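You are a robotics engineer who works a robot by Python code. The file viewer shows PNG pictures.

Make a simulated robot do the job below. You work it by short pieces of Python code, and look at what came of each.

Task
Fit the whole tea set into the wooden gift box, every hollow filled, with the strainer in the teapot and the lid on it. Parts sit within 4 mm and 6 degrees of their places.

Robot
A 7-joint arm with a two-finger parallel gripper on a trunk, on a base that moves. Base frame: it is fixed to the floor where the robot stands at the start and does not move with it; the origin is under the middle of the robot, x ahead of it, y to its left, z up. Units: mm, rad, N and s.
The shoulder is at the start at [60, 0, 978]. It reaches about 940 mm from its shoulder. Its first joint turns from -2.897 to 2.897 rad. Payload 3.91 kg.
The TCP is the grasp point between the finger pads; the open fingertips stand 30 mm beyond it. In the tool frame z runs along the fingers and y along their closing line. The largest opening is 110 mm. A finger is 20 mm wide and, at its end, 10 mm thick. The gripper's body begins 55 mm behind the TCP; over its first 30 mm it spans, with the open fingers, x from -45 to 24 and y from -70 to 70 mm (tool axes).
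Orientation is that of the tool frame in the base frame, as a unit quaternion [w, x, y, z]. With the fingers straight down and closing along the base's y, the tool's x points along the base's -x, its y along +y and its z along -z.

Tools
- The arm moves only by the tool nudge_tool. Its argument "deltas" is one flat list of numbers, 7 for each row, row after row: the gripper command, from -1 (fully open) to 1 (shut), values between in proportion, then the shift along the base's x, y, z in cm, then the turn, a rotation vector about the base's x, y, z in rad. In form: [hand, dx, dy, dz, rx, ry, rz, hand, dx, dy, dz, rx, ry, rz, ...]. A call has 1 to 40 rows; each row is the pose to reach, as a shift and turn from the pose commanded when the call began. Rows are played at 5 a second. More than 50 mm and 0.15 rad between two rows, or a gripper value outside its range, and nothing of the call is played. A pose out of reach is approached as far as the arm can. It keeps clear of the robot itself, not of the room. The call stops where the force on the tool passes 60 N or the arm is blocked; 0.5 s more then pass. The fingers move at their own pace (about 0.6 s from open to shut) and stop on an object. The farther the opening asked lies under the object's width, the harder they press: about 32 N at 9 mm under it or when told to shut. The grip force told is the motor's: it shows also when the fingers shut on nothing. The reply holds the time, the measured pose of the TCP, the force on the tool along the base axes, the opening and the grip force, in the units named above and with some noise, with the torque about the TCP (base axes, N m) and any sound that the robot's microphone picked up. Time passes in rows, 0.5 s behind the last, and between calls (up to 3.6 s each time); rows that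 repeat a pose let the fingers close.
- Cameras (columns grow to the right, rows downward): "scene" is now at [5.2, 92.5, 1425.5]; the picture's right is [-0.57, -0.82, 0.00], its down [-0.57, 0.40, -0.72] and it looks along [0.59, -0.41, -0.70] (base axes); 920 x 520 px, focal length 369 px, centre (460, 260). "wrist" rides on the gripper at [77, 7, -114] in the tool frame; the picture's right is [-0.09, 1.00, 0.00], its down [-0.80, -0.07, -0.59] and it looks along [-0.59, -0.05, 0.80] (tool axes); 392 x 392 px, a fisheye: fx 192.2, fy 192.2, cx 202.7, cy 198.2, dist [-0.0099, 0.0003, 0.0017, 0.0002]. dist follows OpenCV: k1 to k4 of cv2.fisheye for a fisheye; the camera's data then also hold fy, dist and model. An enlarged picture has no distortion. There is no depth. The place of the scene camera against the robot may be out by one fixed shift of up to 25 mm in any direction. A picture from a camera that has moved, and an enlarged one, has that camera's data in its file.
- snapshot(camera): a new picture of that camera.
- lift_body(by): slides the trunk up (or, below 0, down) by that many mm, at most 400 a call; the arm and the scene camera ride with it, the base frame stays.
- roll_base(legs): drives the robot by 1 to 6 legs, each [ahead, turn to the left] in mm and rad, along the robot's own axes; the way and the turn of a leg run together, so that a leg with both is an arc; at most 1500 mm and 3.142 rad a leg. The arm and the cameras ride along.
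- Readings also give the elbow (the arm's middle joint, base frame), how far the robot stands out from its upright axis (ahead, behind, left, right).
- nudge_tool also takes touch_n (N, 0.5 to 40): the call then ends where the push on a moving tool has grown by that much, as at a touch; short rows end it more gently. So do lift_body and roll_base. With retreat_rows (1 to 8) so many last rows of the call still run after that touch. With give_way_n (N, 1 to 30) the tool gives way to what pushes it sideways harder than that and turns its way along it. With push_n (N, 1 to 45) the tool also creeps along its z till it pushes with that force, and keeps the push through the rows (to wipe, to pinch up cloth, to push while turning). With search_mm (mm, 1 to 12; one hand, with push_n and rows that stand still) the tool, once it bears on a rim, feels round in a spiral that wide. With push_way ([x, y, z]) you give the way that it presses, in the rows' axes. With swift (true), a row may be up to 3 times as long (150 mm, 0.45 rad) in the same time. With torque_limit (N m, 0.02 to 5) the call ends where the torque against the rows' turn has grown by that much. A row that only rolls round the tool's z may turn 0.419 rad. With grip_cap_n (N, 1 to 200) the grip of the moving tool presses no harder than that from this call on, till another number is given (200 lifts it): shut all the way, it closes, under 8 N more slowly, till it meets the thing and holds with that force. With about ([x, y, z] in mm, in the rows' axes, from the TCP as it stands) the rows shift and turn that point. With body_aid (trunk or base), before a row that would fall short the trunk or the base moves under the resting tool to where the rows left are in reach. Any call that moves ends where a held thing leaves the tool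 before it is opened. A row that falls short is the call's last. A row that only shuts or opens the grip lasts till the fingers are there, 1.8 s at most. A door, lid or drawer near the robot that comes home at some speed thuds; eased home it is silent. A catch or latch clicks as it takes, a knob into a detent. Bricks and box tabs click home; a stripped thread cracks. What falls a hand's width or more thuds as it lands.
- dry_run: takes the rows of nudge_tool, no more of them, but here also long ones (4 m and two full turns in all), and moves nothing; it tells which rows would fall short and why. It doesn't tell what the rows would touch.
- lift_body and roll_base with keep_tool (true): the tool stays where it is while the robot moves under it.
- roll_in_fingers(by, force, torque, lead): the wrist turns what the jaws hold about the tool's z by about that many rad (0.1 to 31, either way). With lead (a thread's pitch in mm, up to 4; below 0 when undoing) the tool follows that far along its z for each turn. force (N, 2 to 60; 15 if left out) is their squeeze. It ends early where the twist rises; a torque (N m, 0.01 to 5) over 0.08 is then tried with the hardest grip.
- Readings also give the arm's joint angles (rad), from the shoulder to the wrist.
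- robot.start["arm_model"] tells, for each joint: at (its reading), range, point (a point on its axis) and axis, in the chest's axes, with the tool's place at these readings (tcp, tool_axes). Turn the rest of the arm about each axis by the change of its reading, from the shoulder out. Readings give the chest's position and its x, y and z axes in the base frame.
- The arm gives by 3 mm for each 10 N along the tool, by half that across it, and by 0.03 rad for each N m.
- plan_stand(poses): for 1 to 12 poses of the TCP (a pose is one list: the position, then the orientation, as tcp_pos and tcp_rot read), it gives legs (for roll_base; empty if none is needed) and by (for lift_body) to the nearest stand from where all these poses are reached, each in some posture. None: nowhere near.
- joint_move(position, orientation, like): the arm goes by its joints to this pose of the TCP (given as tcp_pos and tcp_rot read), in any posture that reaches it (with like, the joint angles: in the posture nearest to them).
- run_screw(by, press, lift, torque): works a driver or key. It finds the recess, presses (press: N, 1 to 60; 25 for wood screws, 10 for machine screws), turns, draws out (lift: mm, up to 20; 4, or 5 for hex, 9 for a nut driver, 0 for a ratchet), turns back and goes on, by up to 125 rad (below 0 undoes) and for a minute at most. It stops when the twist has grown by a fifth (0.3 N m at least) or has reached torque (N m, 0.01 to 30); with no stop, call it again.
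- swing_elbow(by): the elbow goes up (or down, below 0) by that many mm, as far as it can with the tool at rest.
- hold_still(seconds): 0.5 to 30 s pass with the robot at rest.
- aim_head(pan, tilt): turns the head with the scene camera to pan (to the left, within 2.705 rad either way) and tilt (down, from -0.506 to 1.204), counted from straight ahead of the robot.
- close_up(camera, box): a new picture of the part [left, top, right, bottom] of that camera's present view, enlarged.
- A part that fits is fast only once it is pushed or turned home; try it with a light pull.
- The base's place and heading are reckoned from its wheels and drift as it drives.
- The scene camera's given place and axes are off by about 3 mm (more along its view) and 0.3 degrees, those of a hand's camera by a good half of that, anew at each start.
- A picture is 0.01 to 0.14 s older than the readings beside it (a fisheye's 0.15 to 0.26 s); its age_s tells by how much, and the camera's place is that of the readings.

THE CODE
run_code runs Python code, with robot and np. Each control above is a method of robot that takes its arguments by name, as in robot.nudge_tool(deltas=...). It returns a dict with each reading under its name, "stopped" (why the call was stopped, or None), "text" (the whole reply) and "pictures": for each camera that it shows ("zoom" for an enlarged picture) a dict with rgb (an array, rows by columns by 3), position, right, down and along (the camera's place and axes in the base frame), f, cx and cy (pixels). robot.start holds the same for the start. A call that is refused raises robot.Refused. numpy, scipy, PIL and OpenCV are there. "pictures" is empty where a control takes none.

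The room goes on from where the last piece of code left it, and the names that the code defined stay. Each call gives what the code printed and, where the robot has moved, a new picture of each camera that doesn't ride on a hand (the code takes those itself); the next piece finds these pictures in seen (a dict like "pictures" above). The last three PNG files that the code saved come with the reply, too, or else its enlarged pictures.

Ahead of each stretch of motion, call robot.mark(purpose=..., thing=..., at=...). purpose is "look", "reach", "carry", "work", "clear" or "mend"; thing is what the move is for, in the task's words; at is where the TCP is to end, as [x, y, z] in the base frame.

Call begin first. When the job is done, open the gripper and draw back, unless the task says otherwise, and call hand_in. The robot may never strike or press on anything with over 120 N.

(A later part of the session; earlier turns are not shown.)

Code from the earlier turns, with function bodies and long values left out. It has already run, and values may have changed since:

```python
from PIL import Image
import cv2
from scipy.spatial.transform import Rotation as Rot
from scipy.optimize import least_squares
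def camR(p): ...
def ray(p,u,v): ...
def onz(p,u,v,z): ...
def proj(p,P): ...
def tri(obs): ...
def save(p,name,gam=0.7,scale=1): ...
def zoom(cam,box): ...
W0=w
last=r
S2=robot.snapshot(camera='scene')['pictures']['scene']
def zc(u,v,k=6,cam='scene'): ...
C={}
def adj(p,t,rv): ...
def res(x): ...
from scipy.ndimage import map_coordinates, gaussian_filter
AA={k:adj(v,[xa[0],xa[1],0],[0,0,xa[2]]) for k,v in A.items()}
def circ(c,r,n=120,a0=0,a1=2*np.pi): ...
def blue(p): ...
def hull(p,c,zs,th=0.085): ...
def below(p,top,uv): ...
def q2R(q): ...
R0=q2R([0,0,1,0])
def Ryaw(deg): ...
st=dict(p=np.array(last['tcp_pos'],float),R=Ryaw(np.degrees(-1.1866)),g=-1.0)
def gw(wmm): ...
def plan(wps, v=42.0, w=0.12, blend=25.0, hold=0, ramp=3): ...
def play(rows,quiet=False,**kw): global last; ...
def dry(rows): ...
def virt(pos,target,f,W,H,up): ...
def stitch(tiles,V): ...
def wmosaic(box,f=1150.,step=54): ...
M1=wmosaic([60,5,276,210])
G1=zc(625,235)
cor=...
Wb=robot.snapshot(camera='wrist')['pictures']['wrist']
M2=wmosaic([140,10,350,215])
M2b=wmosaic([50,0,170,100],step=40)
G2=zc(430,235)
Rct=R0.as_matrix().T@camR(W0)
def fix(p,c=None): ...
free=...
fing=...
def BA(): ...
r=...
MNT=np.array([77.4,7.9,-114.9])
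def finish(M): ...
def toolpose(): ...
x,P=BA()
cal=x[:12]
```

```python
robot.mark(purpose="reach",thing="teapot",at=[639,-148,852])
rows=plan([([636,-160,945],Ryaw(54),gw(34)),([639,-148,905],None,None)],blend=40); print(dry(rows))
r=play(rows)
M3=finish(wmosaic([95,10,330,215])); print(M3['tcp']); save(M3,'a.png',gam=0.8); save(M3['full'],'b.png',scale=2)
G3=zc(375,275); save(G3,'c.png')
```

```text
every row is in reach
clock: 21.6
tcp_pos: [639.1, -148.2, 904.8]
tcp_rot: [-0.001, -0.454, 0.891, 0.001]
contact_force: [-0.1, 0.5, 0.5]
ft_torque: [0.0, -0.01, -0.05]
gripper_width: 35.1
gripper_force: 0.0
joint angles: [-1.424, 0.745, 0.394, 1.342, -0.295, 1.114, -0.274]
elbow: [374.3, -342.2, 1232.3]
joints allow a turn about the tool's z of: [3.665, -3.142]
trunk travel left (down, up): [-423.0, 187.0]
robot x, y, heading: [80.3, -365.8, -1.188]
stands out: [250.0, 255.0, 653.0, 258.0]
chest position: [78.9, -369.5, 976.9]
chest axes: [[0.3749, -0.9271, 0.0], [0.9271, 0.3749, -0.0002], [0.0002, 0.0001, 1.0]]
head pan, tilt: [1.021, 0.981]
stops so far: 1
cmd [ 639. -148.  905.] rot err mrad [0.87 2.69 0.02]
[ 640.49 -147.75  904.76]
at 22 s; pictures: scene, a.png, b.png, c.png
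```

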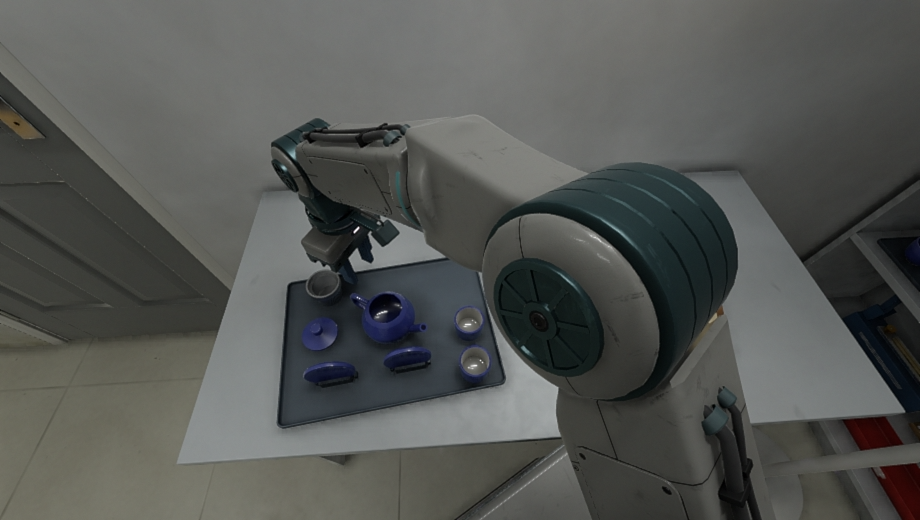

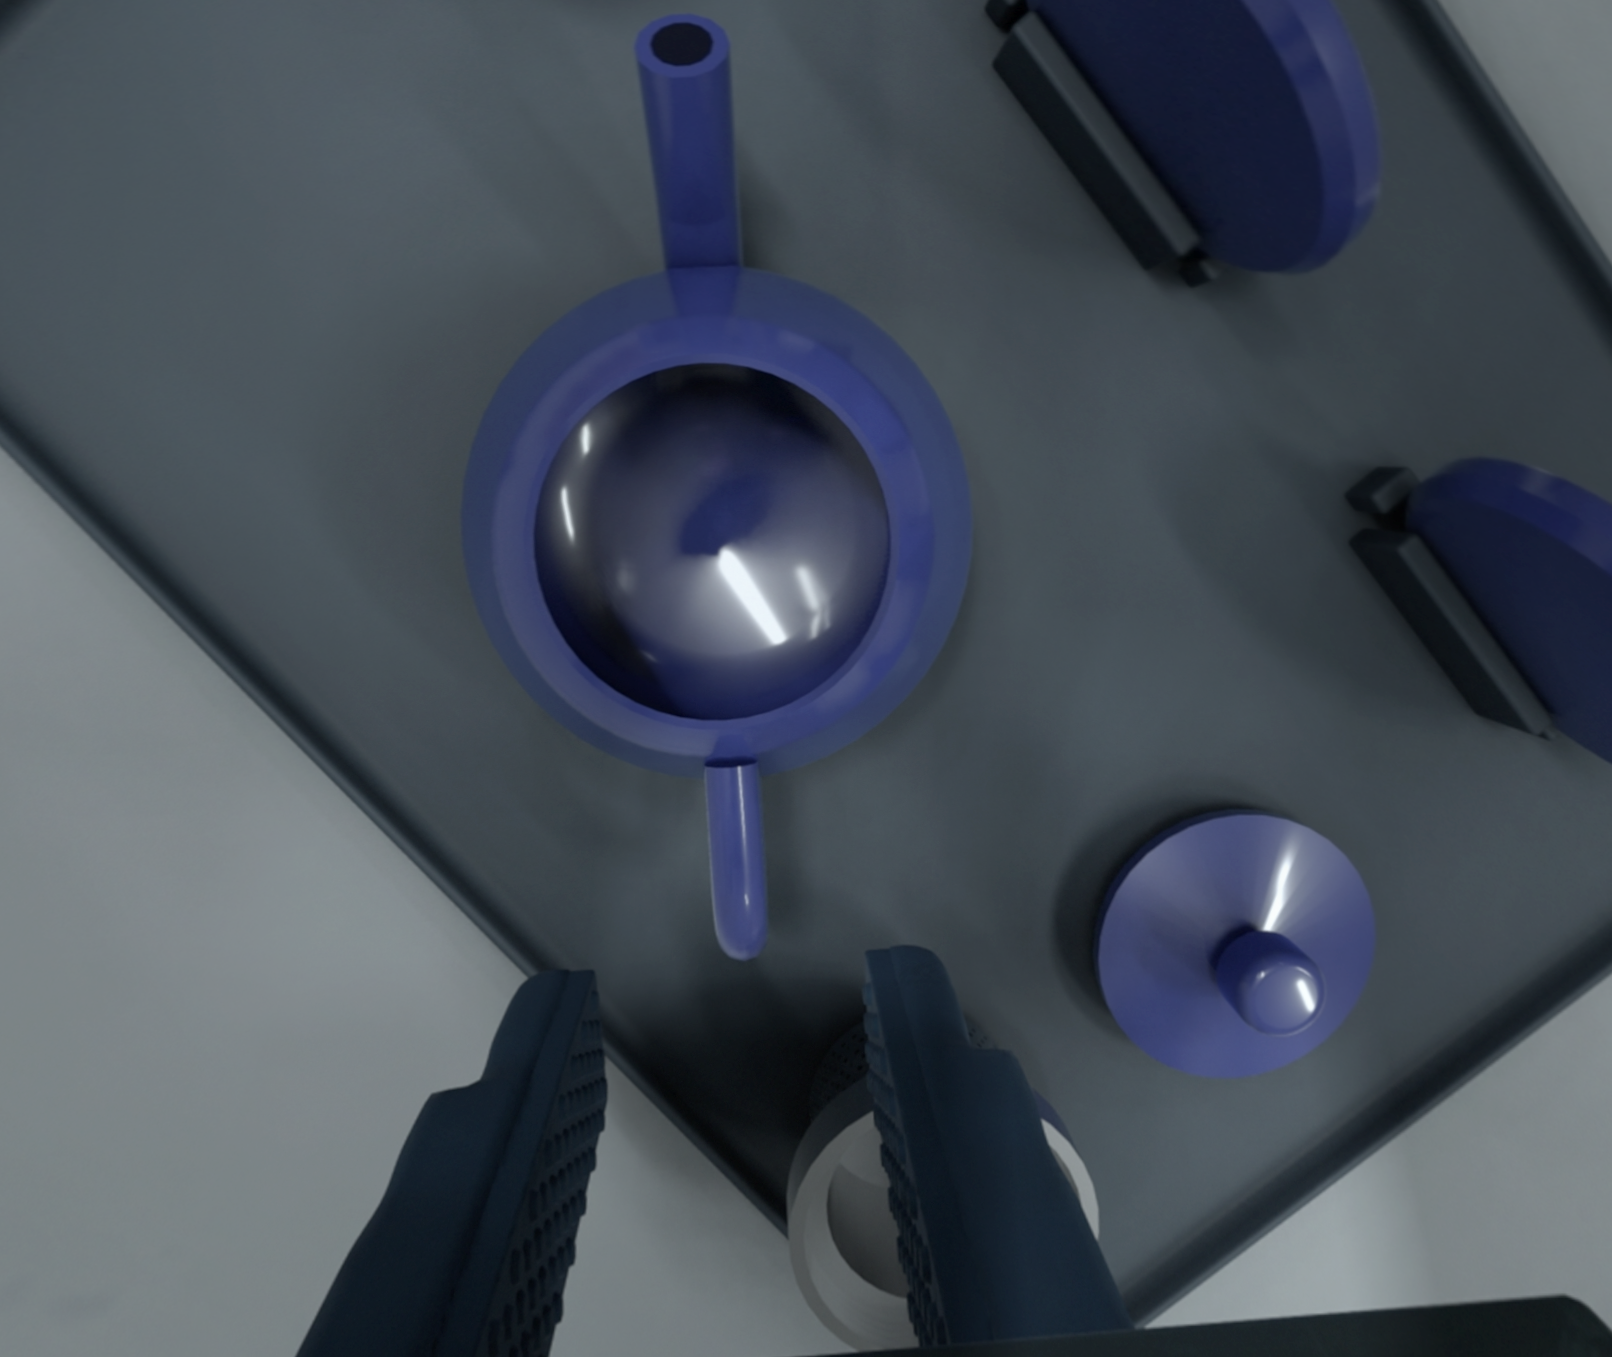

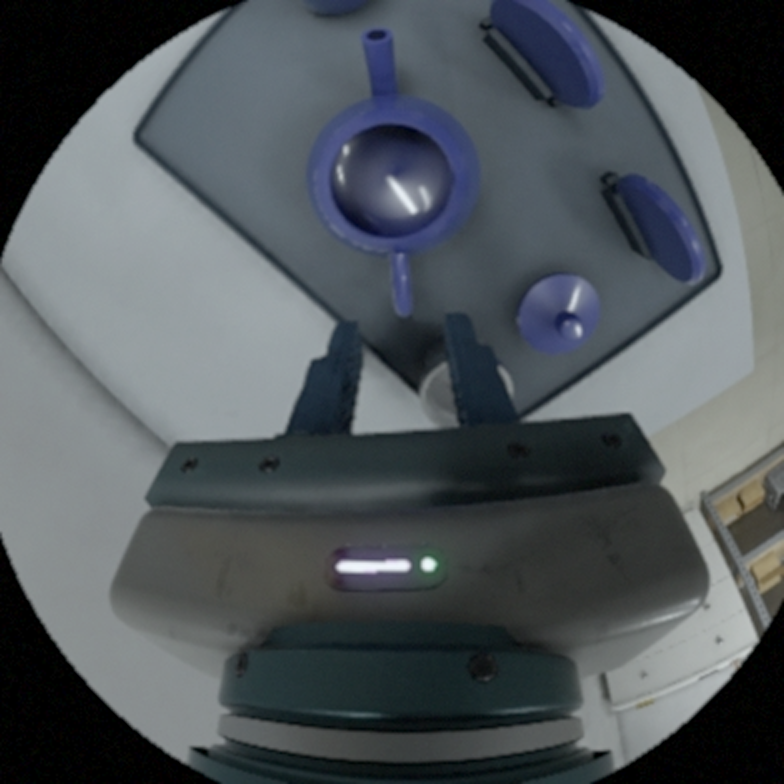

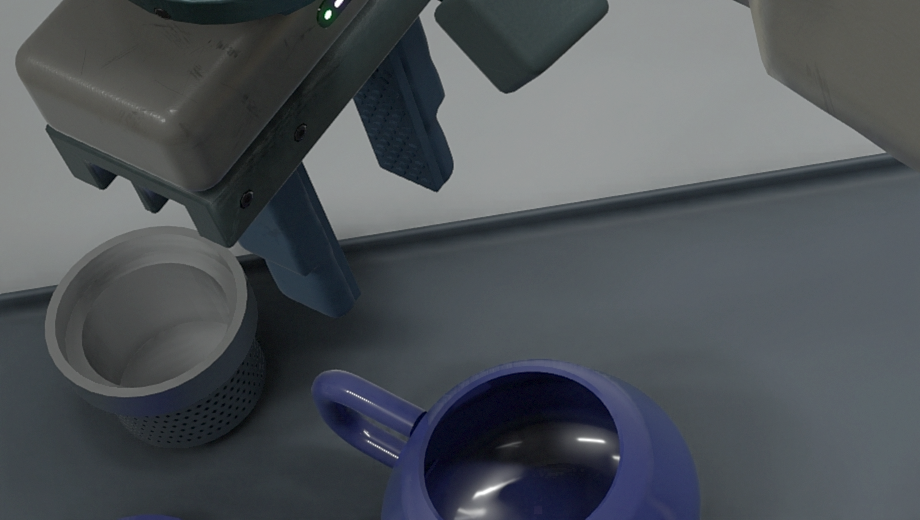

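```python
print('M3 mouth',onz(fix(M3),712,541,845),'spout',onz(fix(M3),681,44,839))
print('G3 mouth',onz(fix(G3),523,455,845))
Wn=toolpose(); save(Wn,'a.png',scale=2); print(Wn['tcp'])
G4=zc(392,310); save(G4,'b.png')
Sn=robot.snapshot(camera='scene')['pictures']['scene']
d=np.abs(gaussian_filter(Sn['rgb'].astype(float),(1,1,0))-gaussian_filter(S2['rgb'].astype(float),(1,1,0)))
save(np.clip(d*4,0,255).astype(np.uint8)[230:450,250:540],'c.png',gam=1,scale=3)
```

```text
M3 mouth [ 602.14 -199.45  845.  ] spout [ 559.42 -257.11  839.  ]
G3 mouth [ 578.29 -180.42  845.  ]
[ 640.49 -147.73  904.77]
at 22 s; pictures: a.png, b.png, c.png
```

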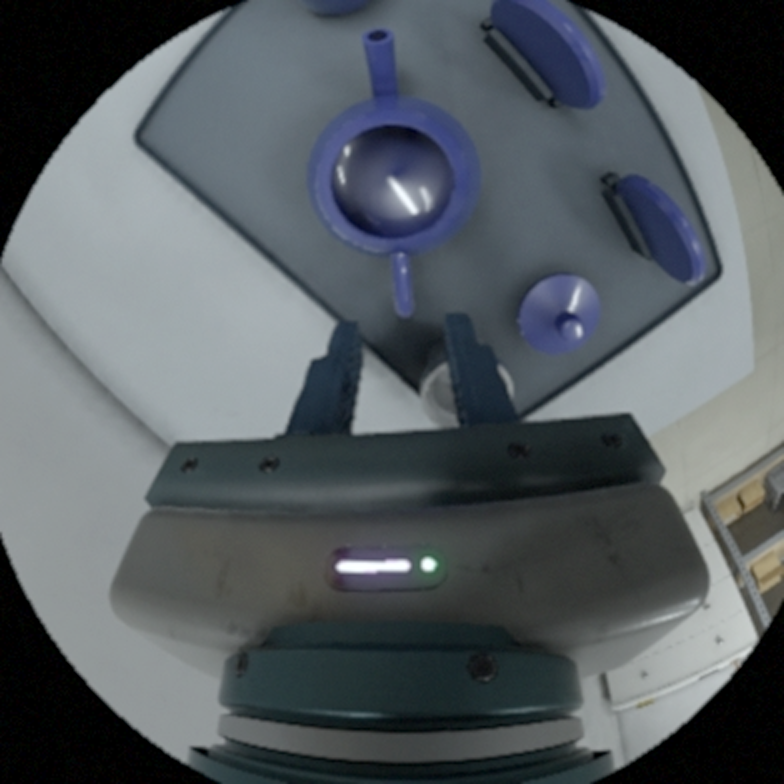

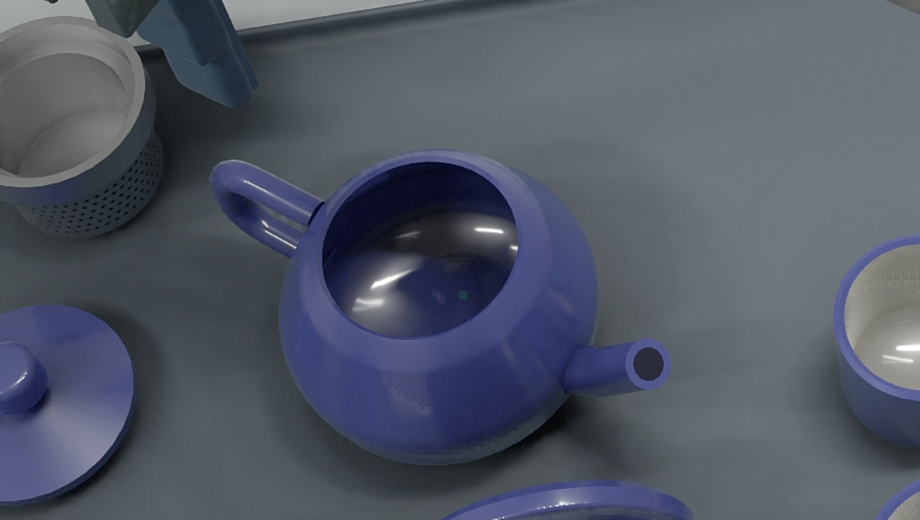

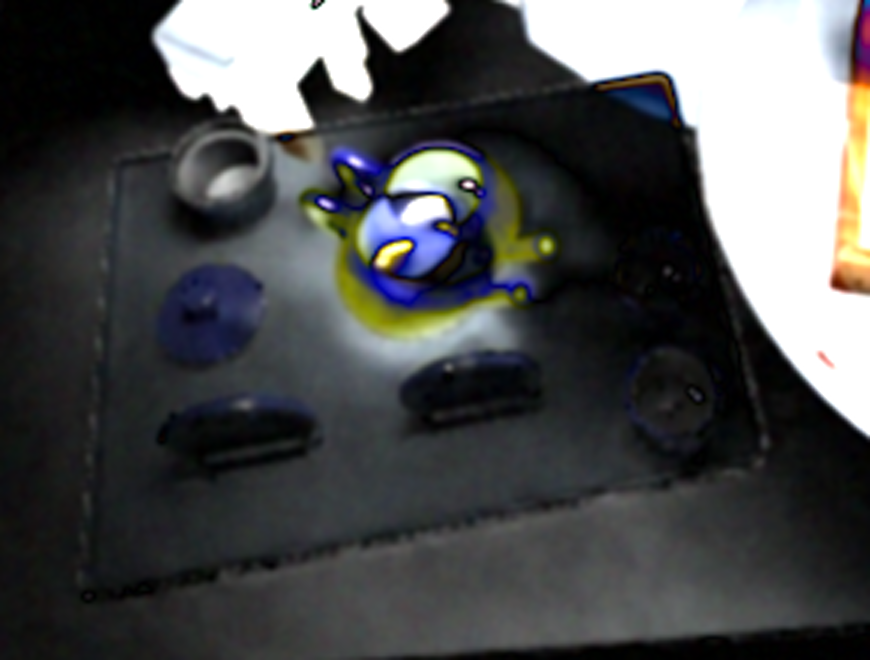

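```python
print(Wn['age_s'],G4['age_s'])
r=robot.hold_still(seconds=0.5); last=r; print(r['text'])
M4=finish(wmosaic([115,10,340,215])); print(M4['tcp']); save(M4,'a.png',gam=0.8)
G4=zc(392,310); save(G4,'b.png')
```

```text
0.223 0.019
clock: 22.3
tcp_pos: [639.2, -148.3, 905.1]
tcp_rot: [-0.001, -0.454, 0.891, 0.001]
contact_force: [0.2, -0.2, 0.1]
mean force: [-0.09, 0.07, 0.01]
ft_torque: [-0.04, -0.05, 0.03]
gripper_width: 35.1
gripper_force: 0.0
joint angles: [-1.422, 0.745, 0.394, 1.342, -0.293, 1.112, -0.276]
elbow: [371.7, -344.1, 1236.0]
trunk travel left (down, up): [-423.0, 187.0]
robot x, y, heading: [80.3, -365.8, -1.188]
stands out: [250.0, 255.0, 653.0, 258.0]
chest position: [79.0, -369.4, 976.9]
chest axes: [[0.3748, -0.9271, 0.0], [0.9271, 0.3748, -0.0003], [0.0003, 0.0001, 1.0]]
head pan, tilt: [1.021, 0.981]
stops so far: 1
[ 640.52 -147.79  905.01]
at 22 s; pictures: scene, a.png, b.png
```

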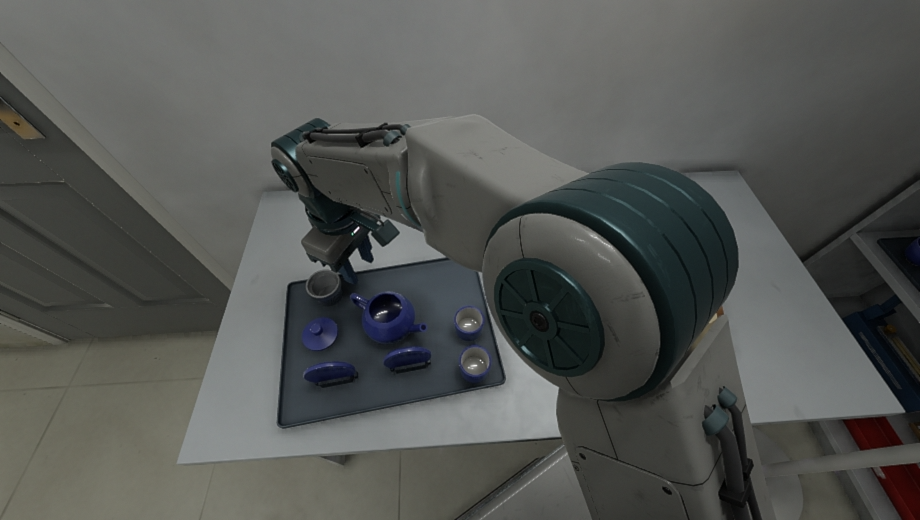

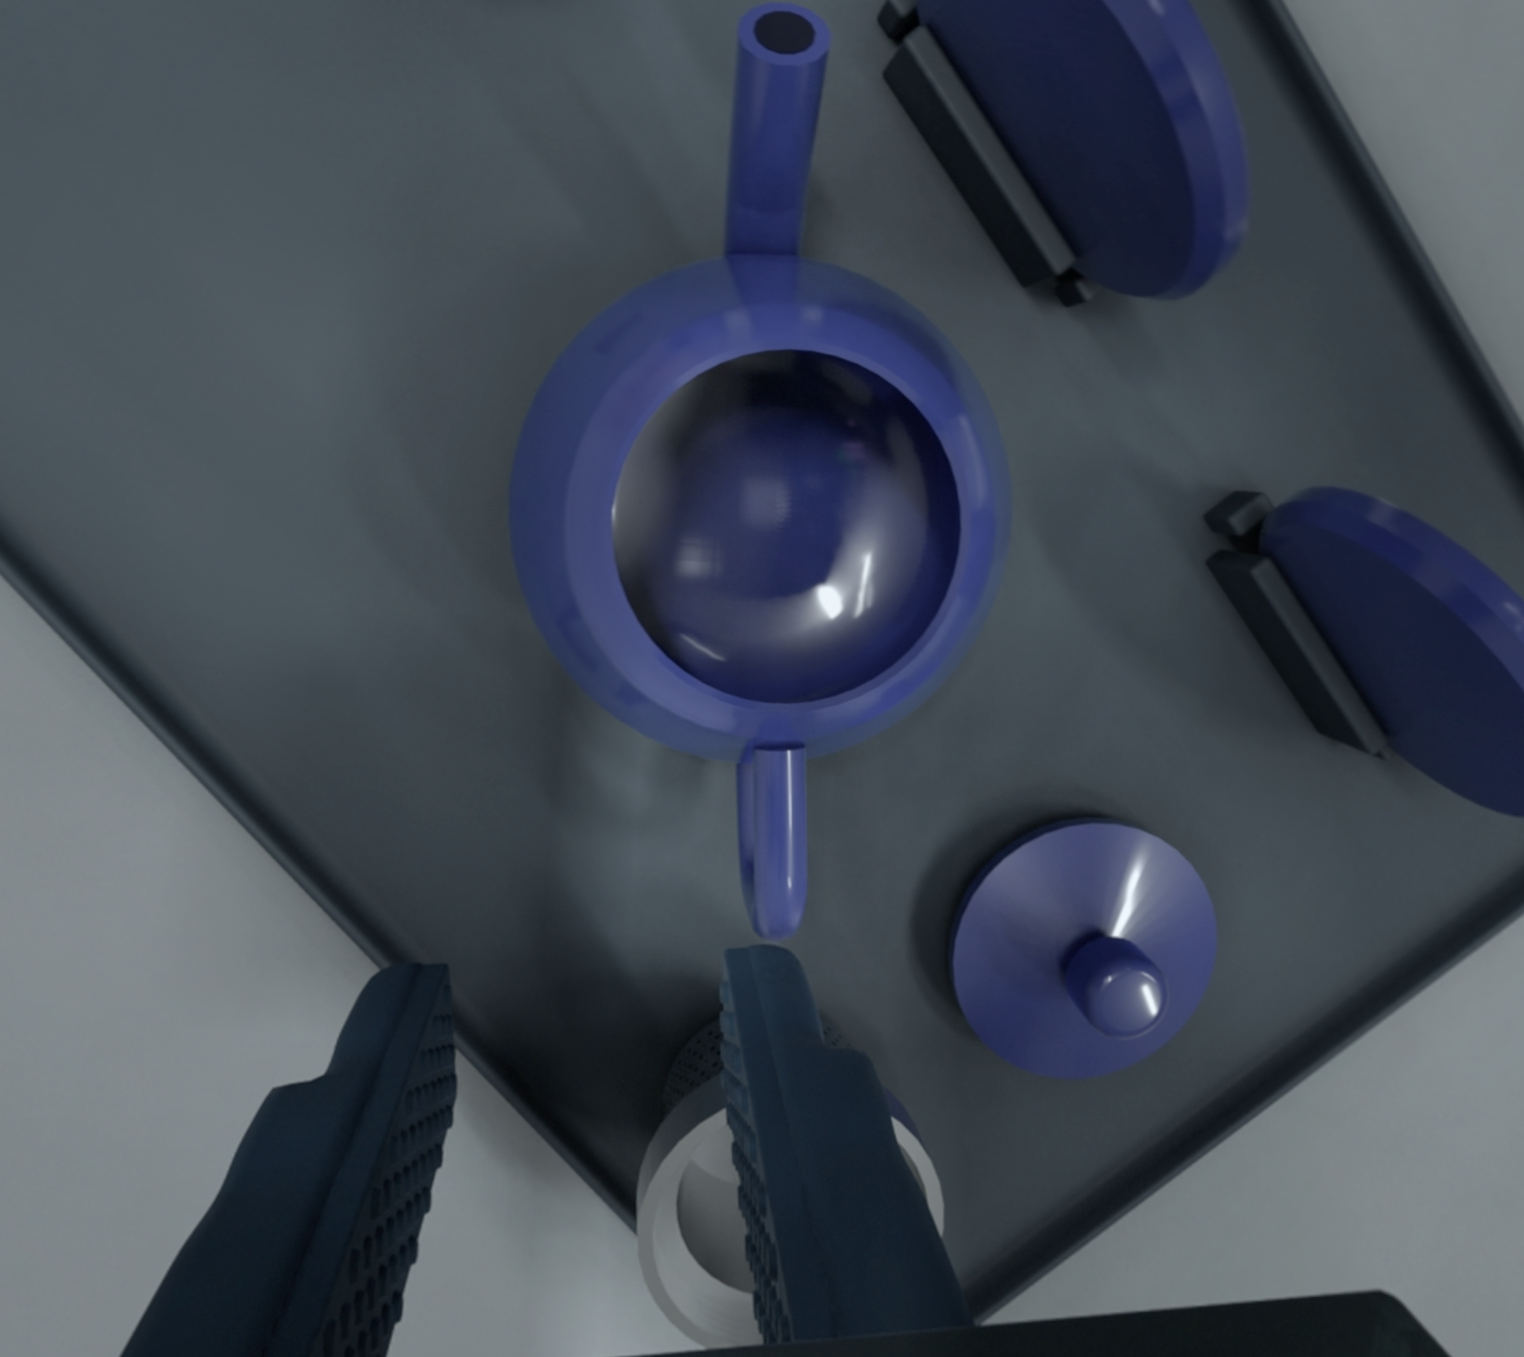

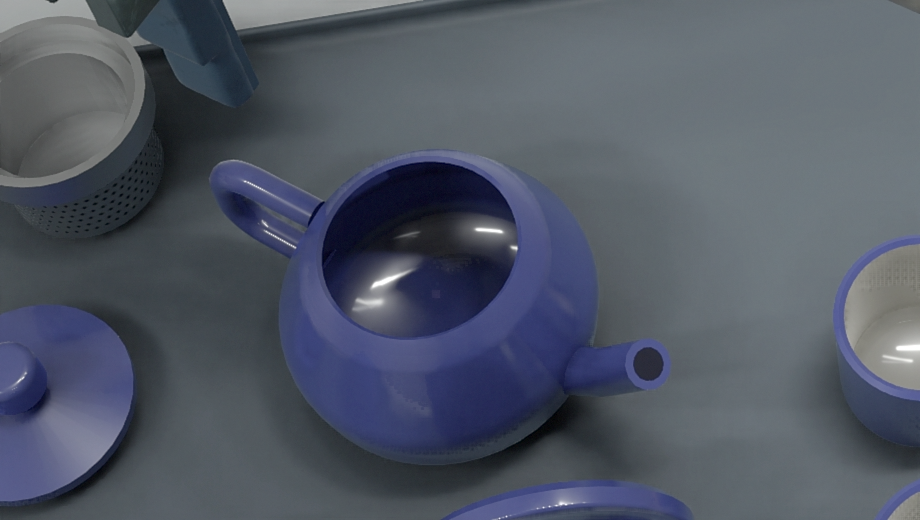

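```python
def smooth_img(p):
    if '_s' not in p: p['_s']=gaussian_filter((p['rgb']/255.)**0.7*255,(0.9,0.9,0))
    return p['_s']
def edges(p,X,k=8,closed=True,minmag=2.0,T=None):
    pf=fix(p); uv=proj(pf,X)
    if T is None: t=(np.roll(uv,-1,0)-np.roll(uv,1,0)) if closed else np.gradient(uv,axis=0)
    else: t=proj(pf,X+0.1*T)-uv
    n=np.c_[t[:,1],-t[:,0]]; n/=np.linalg.norm(n,axis=1)[:,None]
    s=np.arange(-k,k+.01,0.25); Q=uv[:,None,:]+s[None,:,None]*n[:,None,:]; im=smooth_img(p); H,W=im.shape[:2]
    val=np.stack([map_coordinates(im[...,c],[Q[...,1]-.5,Q[...,0]-.5],order=1,mode='nearest') for c in range(3)],-1)
    g=np.linalg.norm(gaussian_filter(val,(0,2.5,0),order=(0,1,0),mode='nearest'),axis=2)*4
    j=g.argmax(1); i=np.arange(len(uv)); E=Q[i,j]
    ok=(g[i,j]>minmag)&(j>2)&(j<len(s)-3)&(E[:,0]>k)&(E[:,0]<W-k)&(E[:,1]>k)&(E[:,1]<H-k)
    return E[ok]
def rays(p,E):
    d=np.c_[(E[:,0]-p['cx'])/p['f'],(E[:,1]-p['cy'])/p['f'],np.ones(len(E))]@camR(p).T
    return d/np.linalg.norm(d,axis=1)[:,None]
def onplane(p,E,c,n=(0,0,1)):
    d=rays(p,np.atleast_2d(np.array(E,float))); o=np.array(p['position']); n=np.array(n,float); return o+d*(((np.array(c)-o)@n)/(d@n))[:,None]
def cres(p,E,c,n=(0,0,1)): return np.linalg.norm(onplane(p,E,c[:3],n)-np.array(c[:3]),axis=1)-c[3]
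def ring(p,seed,z,ks=(5,3,2.5),minmag=2.0):
    # seed: pixels on the ring, or (x,y,r)
    pf=fix(p); seed=np.array(seed,float)
    if seed.ndim==2:
        X=onplane(pf,seed,[0,0,z]); s=np.linalg.lstsq(np.c_[2*X[:,:2],np.ones(len(X))],(X[:,:2]**2).sum(1),rcond=None)[0]; c=np.r_[s[:2],np.sqrt(s[2]+s[0]**2+s[1]**2)]
    else: c=seed
    for k in ks:
        E=edges(p,circ([c[0],c[1],z],c[2],120),k,minmag=minmag)
        s=least_squares(lambda q:cres(pf,E,[q[0],q[1],z,q[2]]),c,loss='cauchy',f_scale=0.15); c=s.x
    good=np.abs(s.fun)<0.4
    return E[good],c,float(s.fun[good].std())
def overlay(p,curves=(),pts=(),name='a.png',crop=None,scale=1,gam=0.75):
    a=(255*(p['rgb']/255.)**gam).astype(np.uint8); off=np.zeros(2)
    if crop: a=a[crop[1]:crop[3],crop[0]:crop[2]]; off=np.array(crop[:2])
    a=np.ascontiguousarray(cv2.resize(a,None,fx=scale,fy=scale,interpolation=cv2.INTER_CUBIC))
    cols=[(255,60,60),(60,255,60),(255,255,0),(0,255,255)]
    for i,X in enumerate(curves):
        uv=(proj(fix(p),X)-off)*scale-.5
        cv2.polylines(a,[(uv*16).astype(np.int32)],True,cols[i%4],1,cv2.LINE_AA,4)
    for E in pts:
        for e in E: cv2.circle(a,tuple(((e-off)*scale).astype(int)),1,(255,160,0),-1)
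    Image.fromarray(a).save(name)
RG={}
def addring(name,z,obs):
    RG[name]=dict(obs=[],c=None)
    for p,seed in obs:
        E,c,sd=ring(p,seed,z); print(name,c,len(E),round(sd,2)); RG[name]['obs'].append((p,E)); RG[name]['c']=np.array([c[0],c[1],z,c[2]])
addring('mouth0',845,[(C['pot'],[(346,215),(440,120),(537,190),(440,288)]),(M2,[(555,1055),(690,944),(779,1030),(755,1100)])])
addring('mouth',845,[(G4,[(323,262),(430,162),(518,240),(410,338)]),(M4,[(612,525),(787,349),(961,525),(787,703)])])
addring('cup1i',826,[(C['cups'],[(376,108),(455,36),(534,108),(455,181)]),(M2,[(471,482),(570,381),(669,482),(570,583)])])
addring('cup2i',826,[(C['cups'],[(406,352),(488,273),(576,355),(492,438)]),(M2,[(738,312),(832,208),(925,308),(830,412)])])
addring('lid',795,[(C['str'],[(292,425),(420,305),(505,380),(375,501)]),(M2,[(875,1228),(985,1129),(1055,1205),(905,1289)]),(M4,[(954,962),(1095,823),(1217,940),(1075,1078)])])
addring('strn',828,[(C['str'],[(315,115),(435,17),(518,85),(398,188)]),(M4,[(637,1240),(670,1145),(944,1210),(912,1133),(700,1340)])])
```

```text
mouth0 [ 602.66 -197.64   26.79] 109 0.11
mouth0 [ 603.57 -197.47   26.84] 84 0.11
mouth [ 577.5  -180.19   26.78] 113 0.06
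mouth [ 577.11 -180.9    27.11] 120 0.04
cup1i [ 542.71 -315.14   22.19] 120 0.04
cup1i [ 542.44 -314.86   22.31] 120 0.02
cup2i [ 471.71 -311.57   22.2 ] 120 0.03
cup2i [ 471.15 -310.92   22.29] 120 0.04
lid [573.79 -58.96  30.08] 120 0.05
lid [576.65 -60.27  30.06] 104 0.08
lid [575.57 -59.68  30.1 ] 120 0.06
strn [653.77 -71.04  29.25] 120 0.07
strn [654.29 -70.55  29.66] 64 0.12
at 22 s; pictures: none, as the robot has not moved
```

```python
free={'spout0':[(C['pot'],664,313.5),(M2,668.5,748)],'spout':[(G4,648.5,363.5),(M4,784.5,33)],'boxb':free['boxb']}
addring('hA',820.2,[(C['hcups'],[(307,155),(375,101),(481,185),(420,241)]),(M1,[(379,572),(470,477),(564,580),(480,668)])])
addring('hB',820.2,[(C['hcups'],[(518,310),(580,252),(703,350),(645,406)]),(M1,[(369,290),(470,183),(562,295),(470,393)])])
addring('hP',820.2,[(C['hpot'],[(305,180),(420,122),(575,195),(480,374),(320,300)]),(M1,[(593,862),(758,698),(939,872),(768,1031)])])
fing=[(M1,M1,1,-55,547,1034),(M1,M1,1,55,1394,931),(M2,M2,1,-21.85,224,953),(M2,M2,1,21.85,582,943),(M4,M4,1,-17.55,447,964),(M4,M4,1,17.55,725,950),
      (G2,M2,1,-21.85,599,305),(G2,M2,-1,-21.85,533,278),(G2,M2,1,21.85,507,441),(G3,M4,1,-17.55,437,192),(G3,M4,1,17.55,360,294)]
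def BA(verbose=True):
    ck=list(cor);fk=list(free);rk=list(RG)
    x0=np.r_[cal,820,10,30,1,np.concatenate([tri([(fix(p),u,v) for p,u,v in cor[k]])[0][:2] for k in ck]),np.concatenate([tri([(fix(p),u,v) for p,u,v in free[k]])[0] for k in fk]),np.concatenate([RG[k]['c'] for k in rk])]
    def un(x):
        P={k:np.r_[x[16+2*i:18+2*i],x[12]] for i,k in enumerate(ck)}; o=16+2*len(ck)
        P.update({k:x[o+3*i:o+3*i+3] for i,k in enumerate(fk)}); o+=3*len(fk)
        for i,k in enumerate(rk):
            c=x[o+4*i:o+4*i+4].copy()
            if k in('hA','hB','hP'): c[2]=x[12]
            P[k]=c
        return P
    def res(x,parts=False):
        c=x[:12];P=un(x);o=[];o2=[];o3=[];cache={}
        def F_(p):
            if id(p) not in cache: cache[id(p)]=fix(p,c)
            return cache[id(p)]
        for k in ck+fk:
            for p,u,v in (cor.get(k) or free[k]): o+=list((proj(F_(p),P[k])[0]-[u,v]))
        for p,M,sx,y,u,v in fing: o2+=list((proj(F_(p),M['tcp']+M['Rt']@[sx*x[13],y+np.sign(y)*x[15],x[14]])[0]-[u,v])/1.5)
        for k in rk:
            for p,E in RG[k]['obs']: o3.append(cres(F_(p),E,P[k])/0.2*np.sqrt(6/len(E)))
        if parts: return np.array(o),np.array(o2),[round(float(np.sqrt((a**2).sum()/6)*.2),2) for a in o3]
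        return np.r_[o,o2,np.concatenate(o3),c[:3]/15,c[3:6]/5,c[6:9]/1.5,c[9:]/3,(x[13]-10)/.7,(x[14]-30)/.5,(x[15]-1)/1,(x-x0)*1e-4]
    s=least_squares(res,x0,loss='soft_l1'); sd=np.sqrt(np.diag(np.linalg.inv(s.jac.T@s.jac)))
    print('cal',s.x[:16]);print('sd',sd[:16])
    if verbose:
        for a in res(s.x,True): print(a)
    P=un(s.x)
    for k in rk: RG[k]['c']=P[k]
    return s.x,P
x,P=BA(); cal=x[:12]; F=x[12]
for k in P: print(k,P[k])
d=P['spout'][:2]-P['mouth'][:2]; print(np.degrees(np.arctan2(-d[1],-d[0])),np.linalg.norm(d))
print('rack foot',tri([(fix(M2),836,644),(fix(M4),883,73)]),tri([(fix(M2),1050,945),(fix(M4),1207,563)]))
```

```text
hA [ 589.35 -671.88   25.78] 120 0.15
hA [ 589.85 -671.97   25.8 ] 120 0.14
hB [ 526.95 -709.74   25.81] 120 0.16
hB [ 527.4  -709.86   25.79] 120 0.14
hP [ 614.06 -563.07   46.62] 104 0.17
hP [ 614.33 -563.11   46.7 ] 110 0.18
cal [ 18.03   0.52 -10.9   -0.09   4.47  -6.16  -0.69  -0.64  -1.06  -4.74  -0.77   3.17 819.55   9.63  30.08   1.02]
sd [1.03 0.5  0.82 0.7  1.77 0.69 0.34 0.25 0.65 1.62 1.19 0.71 0.66 0.23 0.5  0.12]
[-0.17  2.14 -0.16  0.47 -0.56  0.03 -0.68  1.42 -1.05  0.82 -0.12 -0.65 -0.21 -0.26  0.03 -0.31 -0.04  0.47 -0.25  0.21 -0.15  2.16 -0.05  1.5
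 -0.95 -0.3  -0.36  2.65 -0.45  2.17 -0.53 -0.63  0.12  1.42 -0.4   0.67  0.43  1.83 -0.28  1.33  0.51  1.18 -0.18  1.25  0.32  1.11 -0.25  0.87
  0.98 -0.15  0.47  0.49  0.32  0.2   0.04  0.37  0.07  1.28 -0.62  1.11  0.16 -0.25 -0.51 -0.14 -0.15 -0.46 -1.1   0.58 -0.34 -0.47 -1.23  5.33
  0.23  0.13  0.01  0.22  0.45 -0.19  0.2   0.14 -0.2   0.06  0.49 -0.13 -0.58  0.31]
[-0.21  2.27  0.19 -2.95  0.11  1.91 -0.76 -0.24 -0.21  0.8   0.38 -0.82 -0.37  1.69 -0.34  0.55  0.25  0.15  0.75 -0.75  1.2  -0.22]
[0.1, 0.11, 0.11, 0.1, 0.04, 0.02, 0.05, 0.05, 0.11, 0.34, 0.31, 0.09, 0.14, 0.19, 0.18, 0.22, 0.21, 0.21, 0.22]
h1 [ 648.1  -490.07  819.55]
h2 [ 635.79 -485.37  819.55]
sp3 [ 599.72 -625.85  819.55]
sp4 [ 583.31 -619.56  819.55]
a [ 563.16 -469.33  819.55]
b [ 553.83 -465.67  819.55]
c [ 535.37 -543.32  819.55]
d [ 526.15 -539.74  819.55]
e [ 522.71 -577.65  819.55]
f [ 513.44 -574.03  819.55]
g [ 495.02 -651.63  819.55]
h [ 485.56 -647.93  819.55]
BL [ 708.09 -496.58  819.55]
BR [ 602.59 -778.43  819.55]
FL [ 539.76 -432.92  819.55]
spout0 [ 560.51 -255.7   840.45]
spout [ 535.26 -238.56  841.98]
boxb [ 532.95 -417.86  778.79]
mouth0 [ 602.89 -198.27  846.05   26.65]
mouth [ 577.33 -181.1   847.25   26.62]
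cup1i [ 542.33 -314.89  828.45   22.03]
cup2i [ 471.84 -311.09  828.62   22.04]
lid [575.67 -59.41 794.03  30.1 ]
strn [652.88 -73.09 830.98  29.03]
hA [ 589.3  -671.46  819.55   25.76]
hB [ 526.96 -709.27  819.55   25.78]
hP [ 613.98 -562.81  819.55   46.58]
53.79321655496446 71.21277696501396
rack foot (array([ 506.58, -232.69,  785.05]), [0.3456827136462427, 0.3456827136460569]) (array([ 504.52, -112.71,  785.48]), [0.510822318142628, 0.5108223181426789])
at 22 s; pictures: none, as the robot has not moved
```

```python
ax=np.array([np.cos(np.radians(54)),np.sin(np.radians(54)),0]); nn=np.array([-ax[1],ax[0],0])
E=np.array([(295,218),(295,273),(160,212),(160,268),(90,228),(58,295),(113,295),(70,360),(130,410),(255,428),(255,375),(985,215),(1020,240),(915,345),(822,413)])/2.5+[110,120]
X=onplane(AA['pot'],E,[577,-198.65,874.35],nn)-[577,-198.65,874.35]
print(np.c_[X@ax,X[:,2]]*1.032)
m=P['mouth'][:3]
X=onplane(fix(M4),[(775,940),(752,750),(805,748),(756,880),(807,880)],[0,0,833])-m; print(np.c_[X@ax,X@nn])
X=onplane(fix(G4),[(318,213),(270,187),(240,172)],m,nn)-m; print(np.c_[X@ax,X[:,2]])
for zz in (810,814): print(ring(M4,[(509,510),(1011,510),(640,288),(900,720)],zz)[1:])
print('rack foot',onz(fix(C['sauc']),631,306,783),onz(fix(C['sauc']),809,273,783))
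t=onz(fix(C['hpot']),596,236,F); print('depth',below(fix(C['hpot']),t,np.array([563,286])))
t=onz(fix(M1),843,1015,F); print('depth',below(fix(M1),t,np.array([846,971])))
```

```text
[[ 36.08  -5.47]
 [ 37.44 -17.03]
 [ 56.89  -4.21]
 [ 58.47 -15.95]
 [ 68.24  -7.53]
 [ 75.3  -21.68]
 [ 66.64 -21.68]
 [ 75.46 -35.72]
 [ 67.43 -46.75]
 [ 47.85 -50.78]
 [ 46.41 -39.03]
 [-71.18  -4.94]
 [-76.48 -10.16]
 [-59.21 -32.57]
 [-43.68 -47.51]]
[[72.39 -0.9 ]
 [37.69 -4.62]
 [37.7   4.48]
 [61.05 -4.16]
 [61.53  4.81]]
[[ 36.   -10.49]
 [ 51.53  -7.89]
 [ 61.55  -7.23]]
(array([ 576.74, -180.27,   46.4 ]), 0.09191768806828522)
(array([ 576.99, -180.75,   45.52]), 0.09017254100499476)
rack foot [ 487.2  -183.24  783.  ] [ 487.9  -232.72  783.  ]
depth (np.float64(29.600336805153972), array([0.14, 0.09]))
depth (np.float64(28.728961280238927), array([1.66, 0.18]))
at 22 s; pictures: none, as the robot has not moved
```

```python
robot.mark(purpose="reach",thing="teapot",at=[612.3,-131.6,849.5])
rows=plan([([612.3,-131.6,893],Ryaw(53.8),None),([612.3,-131.6,849.5],None,None)],v=20,blend=15,hold=1,ramp=2)
r=play(rows)
M5=finish(wmosaic([125,5,280,215])); print(M5['tcp']); save(M5,'a.png',gam=0.8)
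G5=zc(380,305); save(G5,'b.png')
def intool(M,X): return (np.array(X)-M['tcp'])@M['Rt']
for zz in (846,847.3): 
    E,c,sd=ring(M5,[577.3,-181.1,26.6],zz,ks=(14,6,3)); print(c,len(E),sd,intool(M5,[c[0],c[1],zz]))
```

```text
clock: 23.7
tcp_pos: [612.9, -131.5, 847.9]
tcp_rot: [-0.001, -0.454, 0.891, 0.001]
contact_force: [0.5, 0.5, 0.5]
ft_torque: [-0.03, -0.03, -0.01]
gripper_width: 35.1
gripper_force: 0.1
joint angles: [-1.482, 0.773, 0.351, 1.464, -0.297, 0.96, -0.216]
elbow: [378.0, -328.5, 1225.6]
joints allow a turn about the tool's z of: [3.142, -3.316]
trunk travel left (down, up): [-423.0, 187.0]
robot x, y, heading: [80.3, -365.8, -1.188]
stands out: [250.0, 255.0, 638.0, 258.0]
chest position: [78.9, -369.4, 977.5]
chest axes: [[0.3748, -0.9271, 0.0001], [0.9271, 0.3748, -0.0002], [0.0002, 0.0002, 1.0]]
head pan, tilt: [1.021, 0.981]
stops so far: 1
cmd [ 612.3 -131.6  849.5] rot err mrad [0.88 2.69 3.51]
[ 613.2  -131.12  849.19]
[ 577.14 -181.29   27.03] 120 0.023556823499744355 [61.78 -0.18  3.43]
[ 576.98 -181.37   26.73] 120 0.023636833532174082 [61.94 -0.1   2.13]
at 24 s; pictures: scene, a.png, b.png
```

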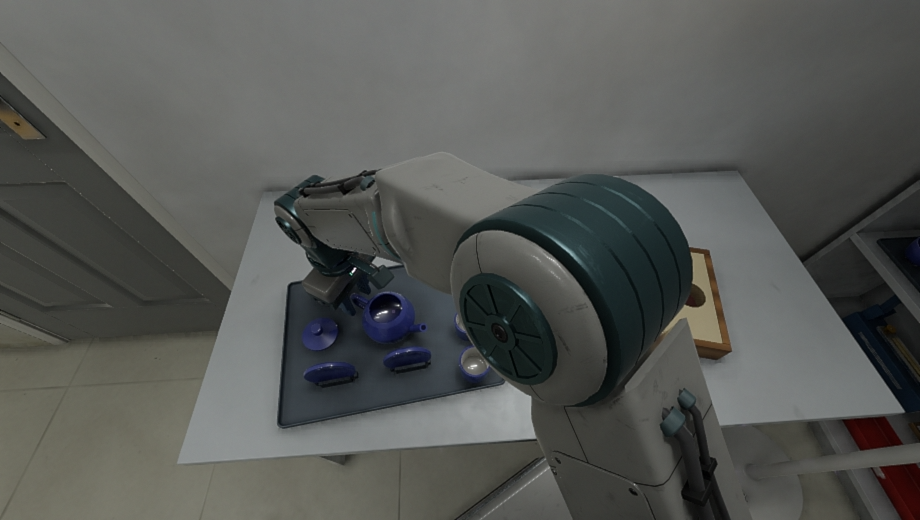

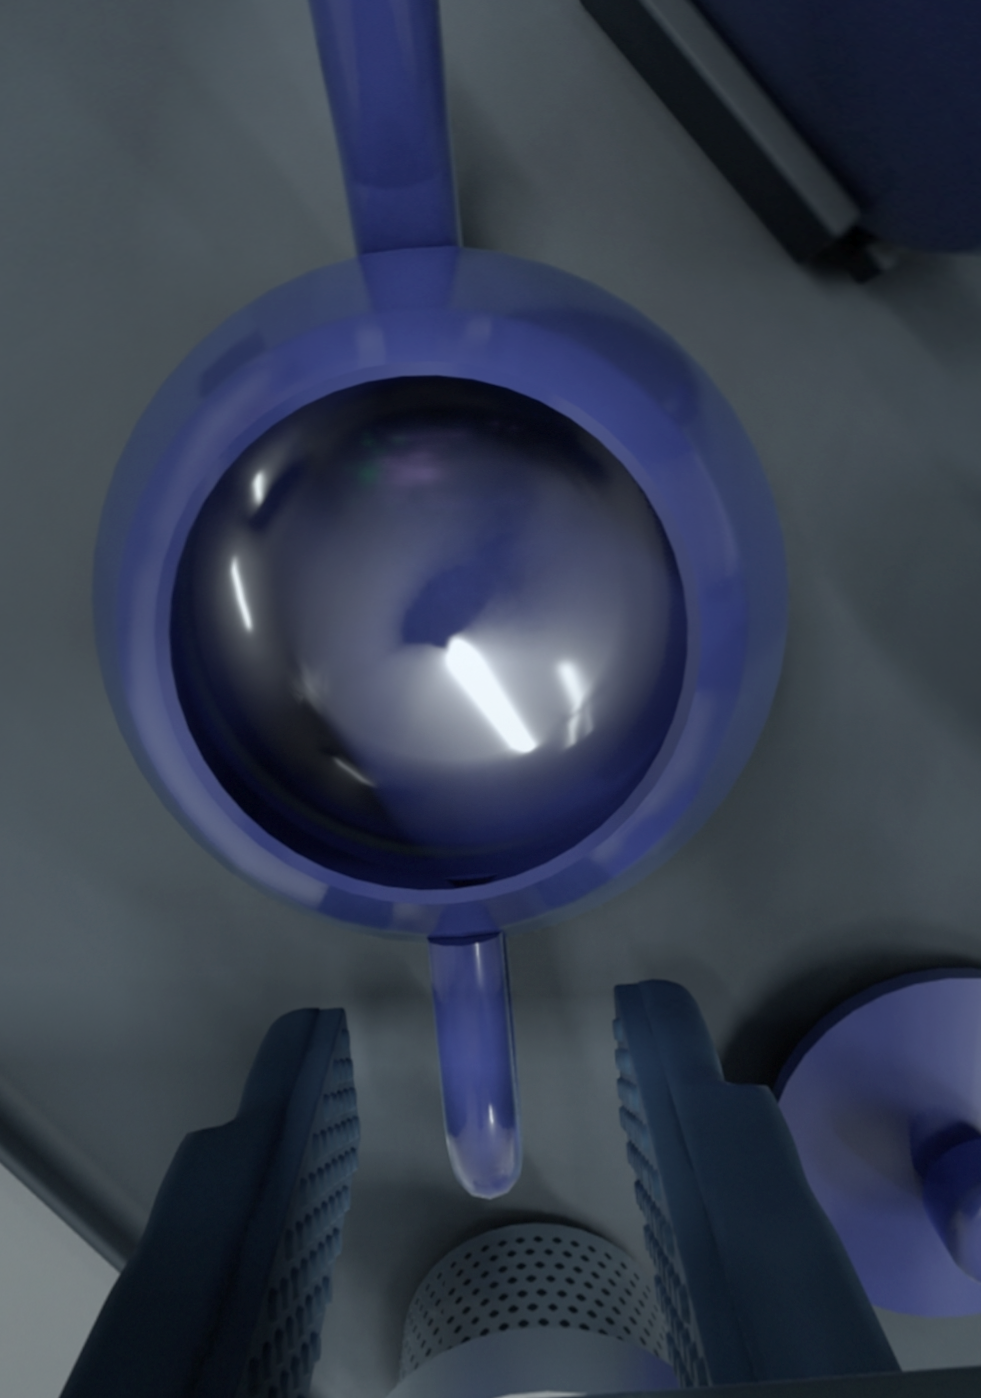

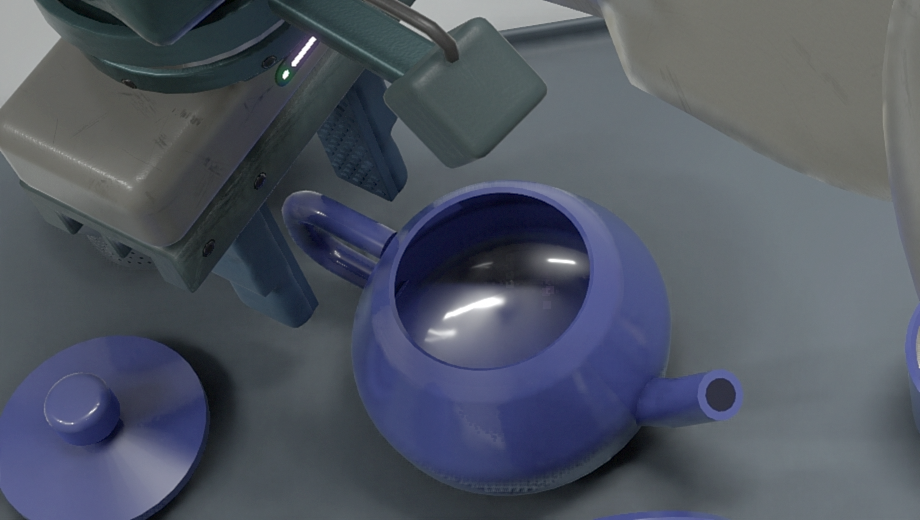

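```python
RG['mouth']['obs'].append((M5,E))
r=play([[1,0,0,0,0,0,0]]); 
robot.mark(purpose="carry",thing="teapot",at=[635,-505,856])
r=play(plan([(st['p']+[0,0,20],None,None)],v=10,ramp=2,hold=2))
M6=finish(wmosaic([125,5,280,215])); print(M6['tcp']); save(M6,'a.png',gam=0.8)
G6=zc(380,300); save(G6,'b.png')
E,c,sd=ring(M6,[577.3,-181.1,26.6],M6['tcp'][2]-2,ks=(20,10,6,3)); print(c,len(E),sd,intool(M6,[c[0],c[1],M6['tcp'][2]-2]))
```

```text
clock: 24.3
tcp_pos: [613.2, -131.3, 847.6]
tcp_rot: [-0.001, -0.454, 0.891, 0.001]
contact_force: [-0.6, 0.7, 0.7]
mean force: [0.17, 0.36, 0.48]
ft_torque: [0.04, 0.0, 0.02]
gripper_width: 8.5
gripper_force: 31.5
joint angles: [-1.482, 0.773, 0.351, 1.463, -0.297, 0.96, -0.216]
elbow: [378.0, -328.5, 1225.6]
joints allow a turn about the tool's z of: [3.142, -3.316]
trunk travel left (down, up): [-423.0, 187.0]
robot x, y, heading: [80.3, -365.8, -1.188]
stands out: [250.0, 255.0, 639.0, 258.0]
chest position: [79.0, -369.4, 977.5]
chest axes: [[0.3748, -0.9271, 0.0], [0.9271, 0.3748, -0.0003], [0.0003, 0.0001, 1.0]]
head pan, tilt: [1.021, 0.981]
stops so far: 1
cmd [ 612.3 -131.6  849.5] rot err mrad [0.88 2.69 3.51]
clock: 25.4
tcp_pos: [614.2, -132.2, 870.1]
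tcp_rot: [0.001, -0.454, 0.891, 0.002]
contact_force: [-0.1, -0.2, -2.2]
mean force: [-0.03, -0.28, -2.33]
ft_torque: [0.11, -0.05, 0.0]
gripper_width: 8.5
gripper_force: 32.2
joint angles: [-1.475, 0.742, 0.361, 1.454, -0.286, 0.995, -0.223]
elbow: [369.4, -332.2, 1233.3]
joints allow a turn about the tool's z of: [3.142, -3.142]
trunk travel left (down, up): [-423.0, 187.0]
robot x, y, heading: [80.3, -365.8, -1.188]
stands out: [250.0, 255.0, 637.0, 258.0]
chest position: [79.1, -369.3, 977.5]
chest axes: [[0.3748, -0.9271, 0.0], [0.9271, 0.3748, -0.0005], [0.0005, 0.0002, 1.0]]
head pan, tilt: [1.021, 0.981]
stops so far: 1
cmd [ 612.3 -131.6  869.5] rot err mrad [4.47 0.03 3.51]
[ 612.35 -131.24  869.34]
[ 576.08 -181.69   26.92] 120 0.024583917579186734 [62.13 -0.15  2.04]
at 25 s; pictures: scene, a.png, b.png
```

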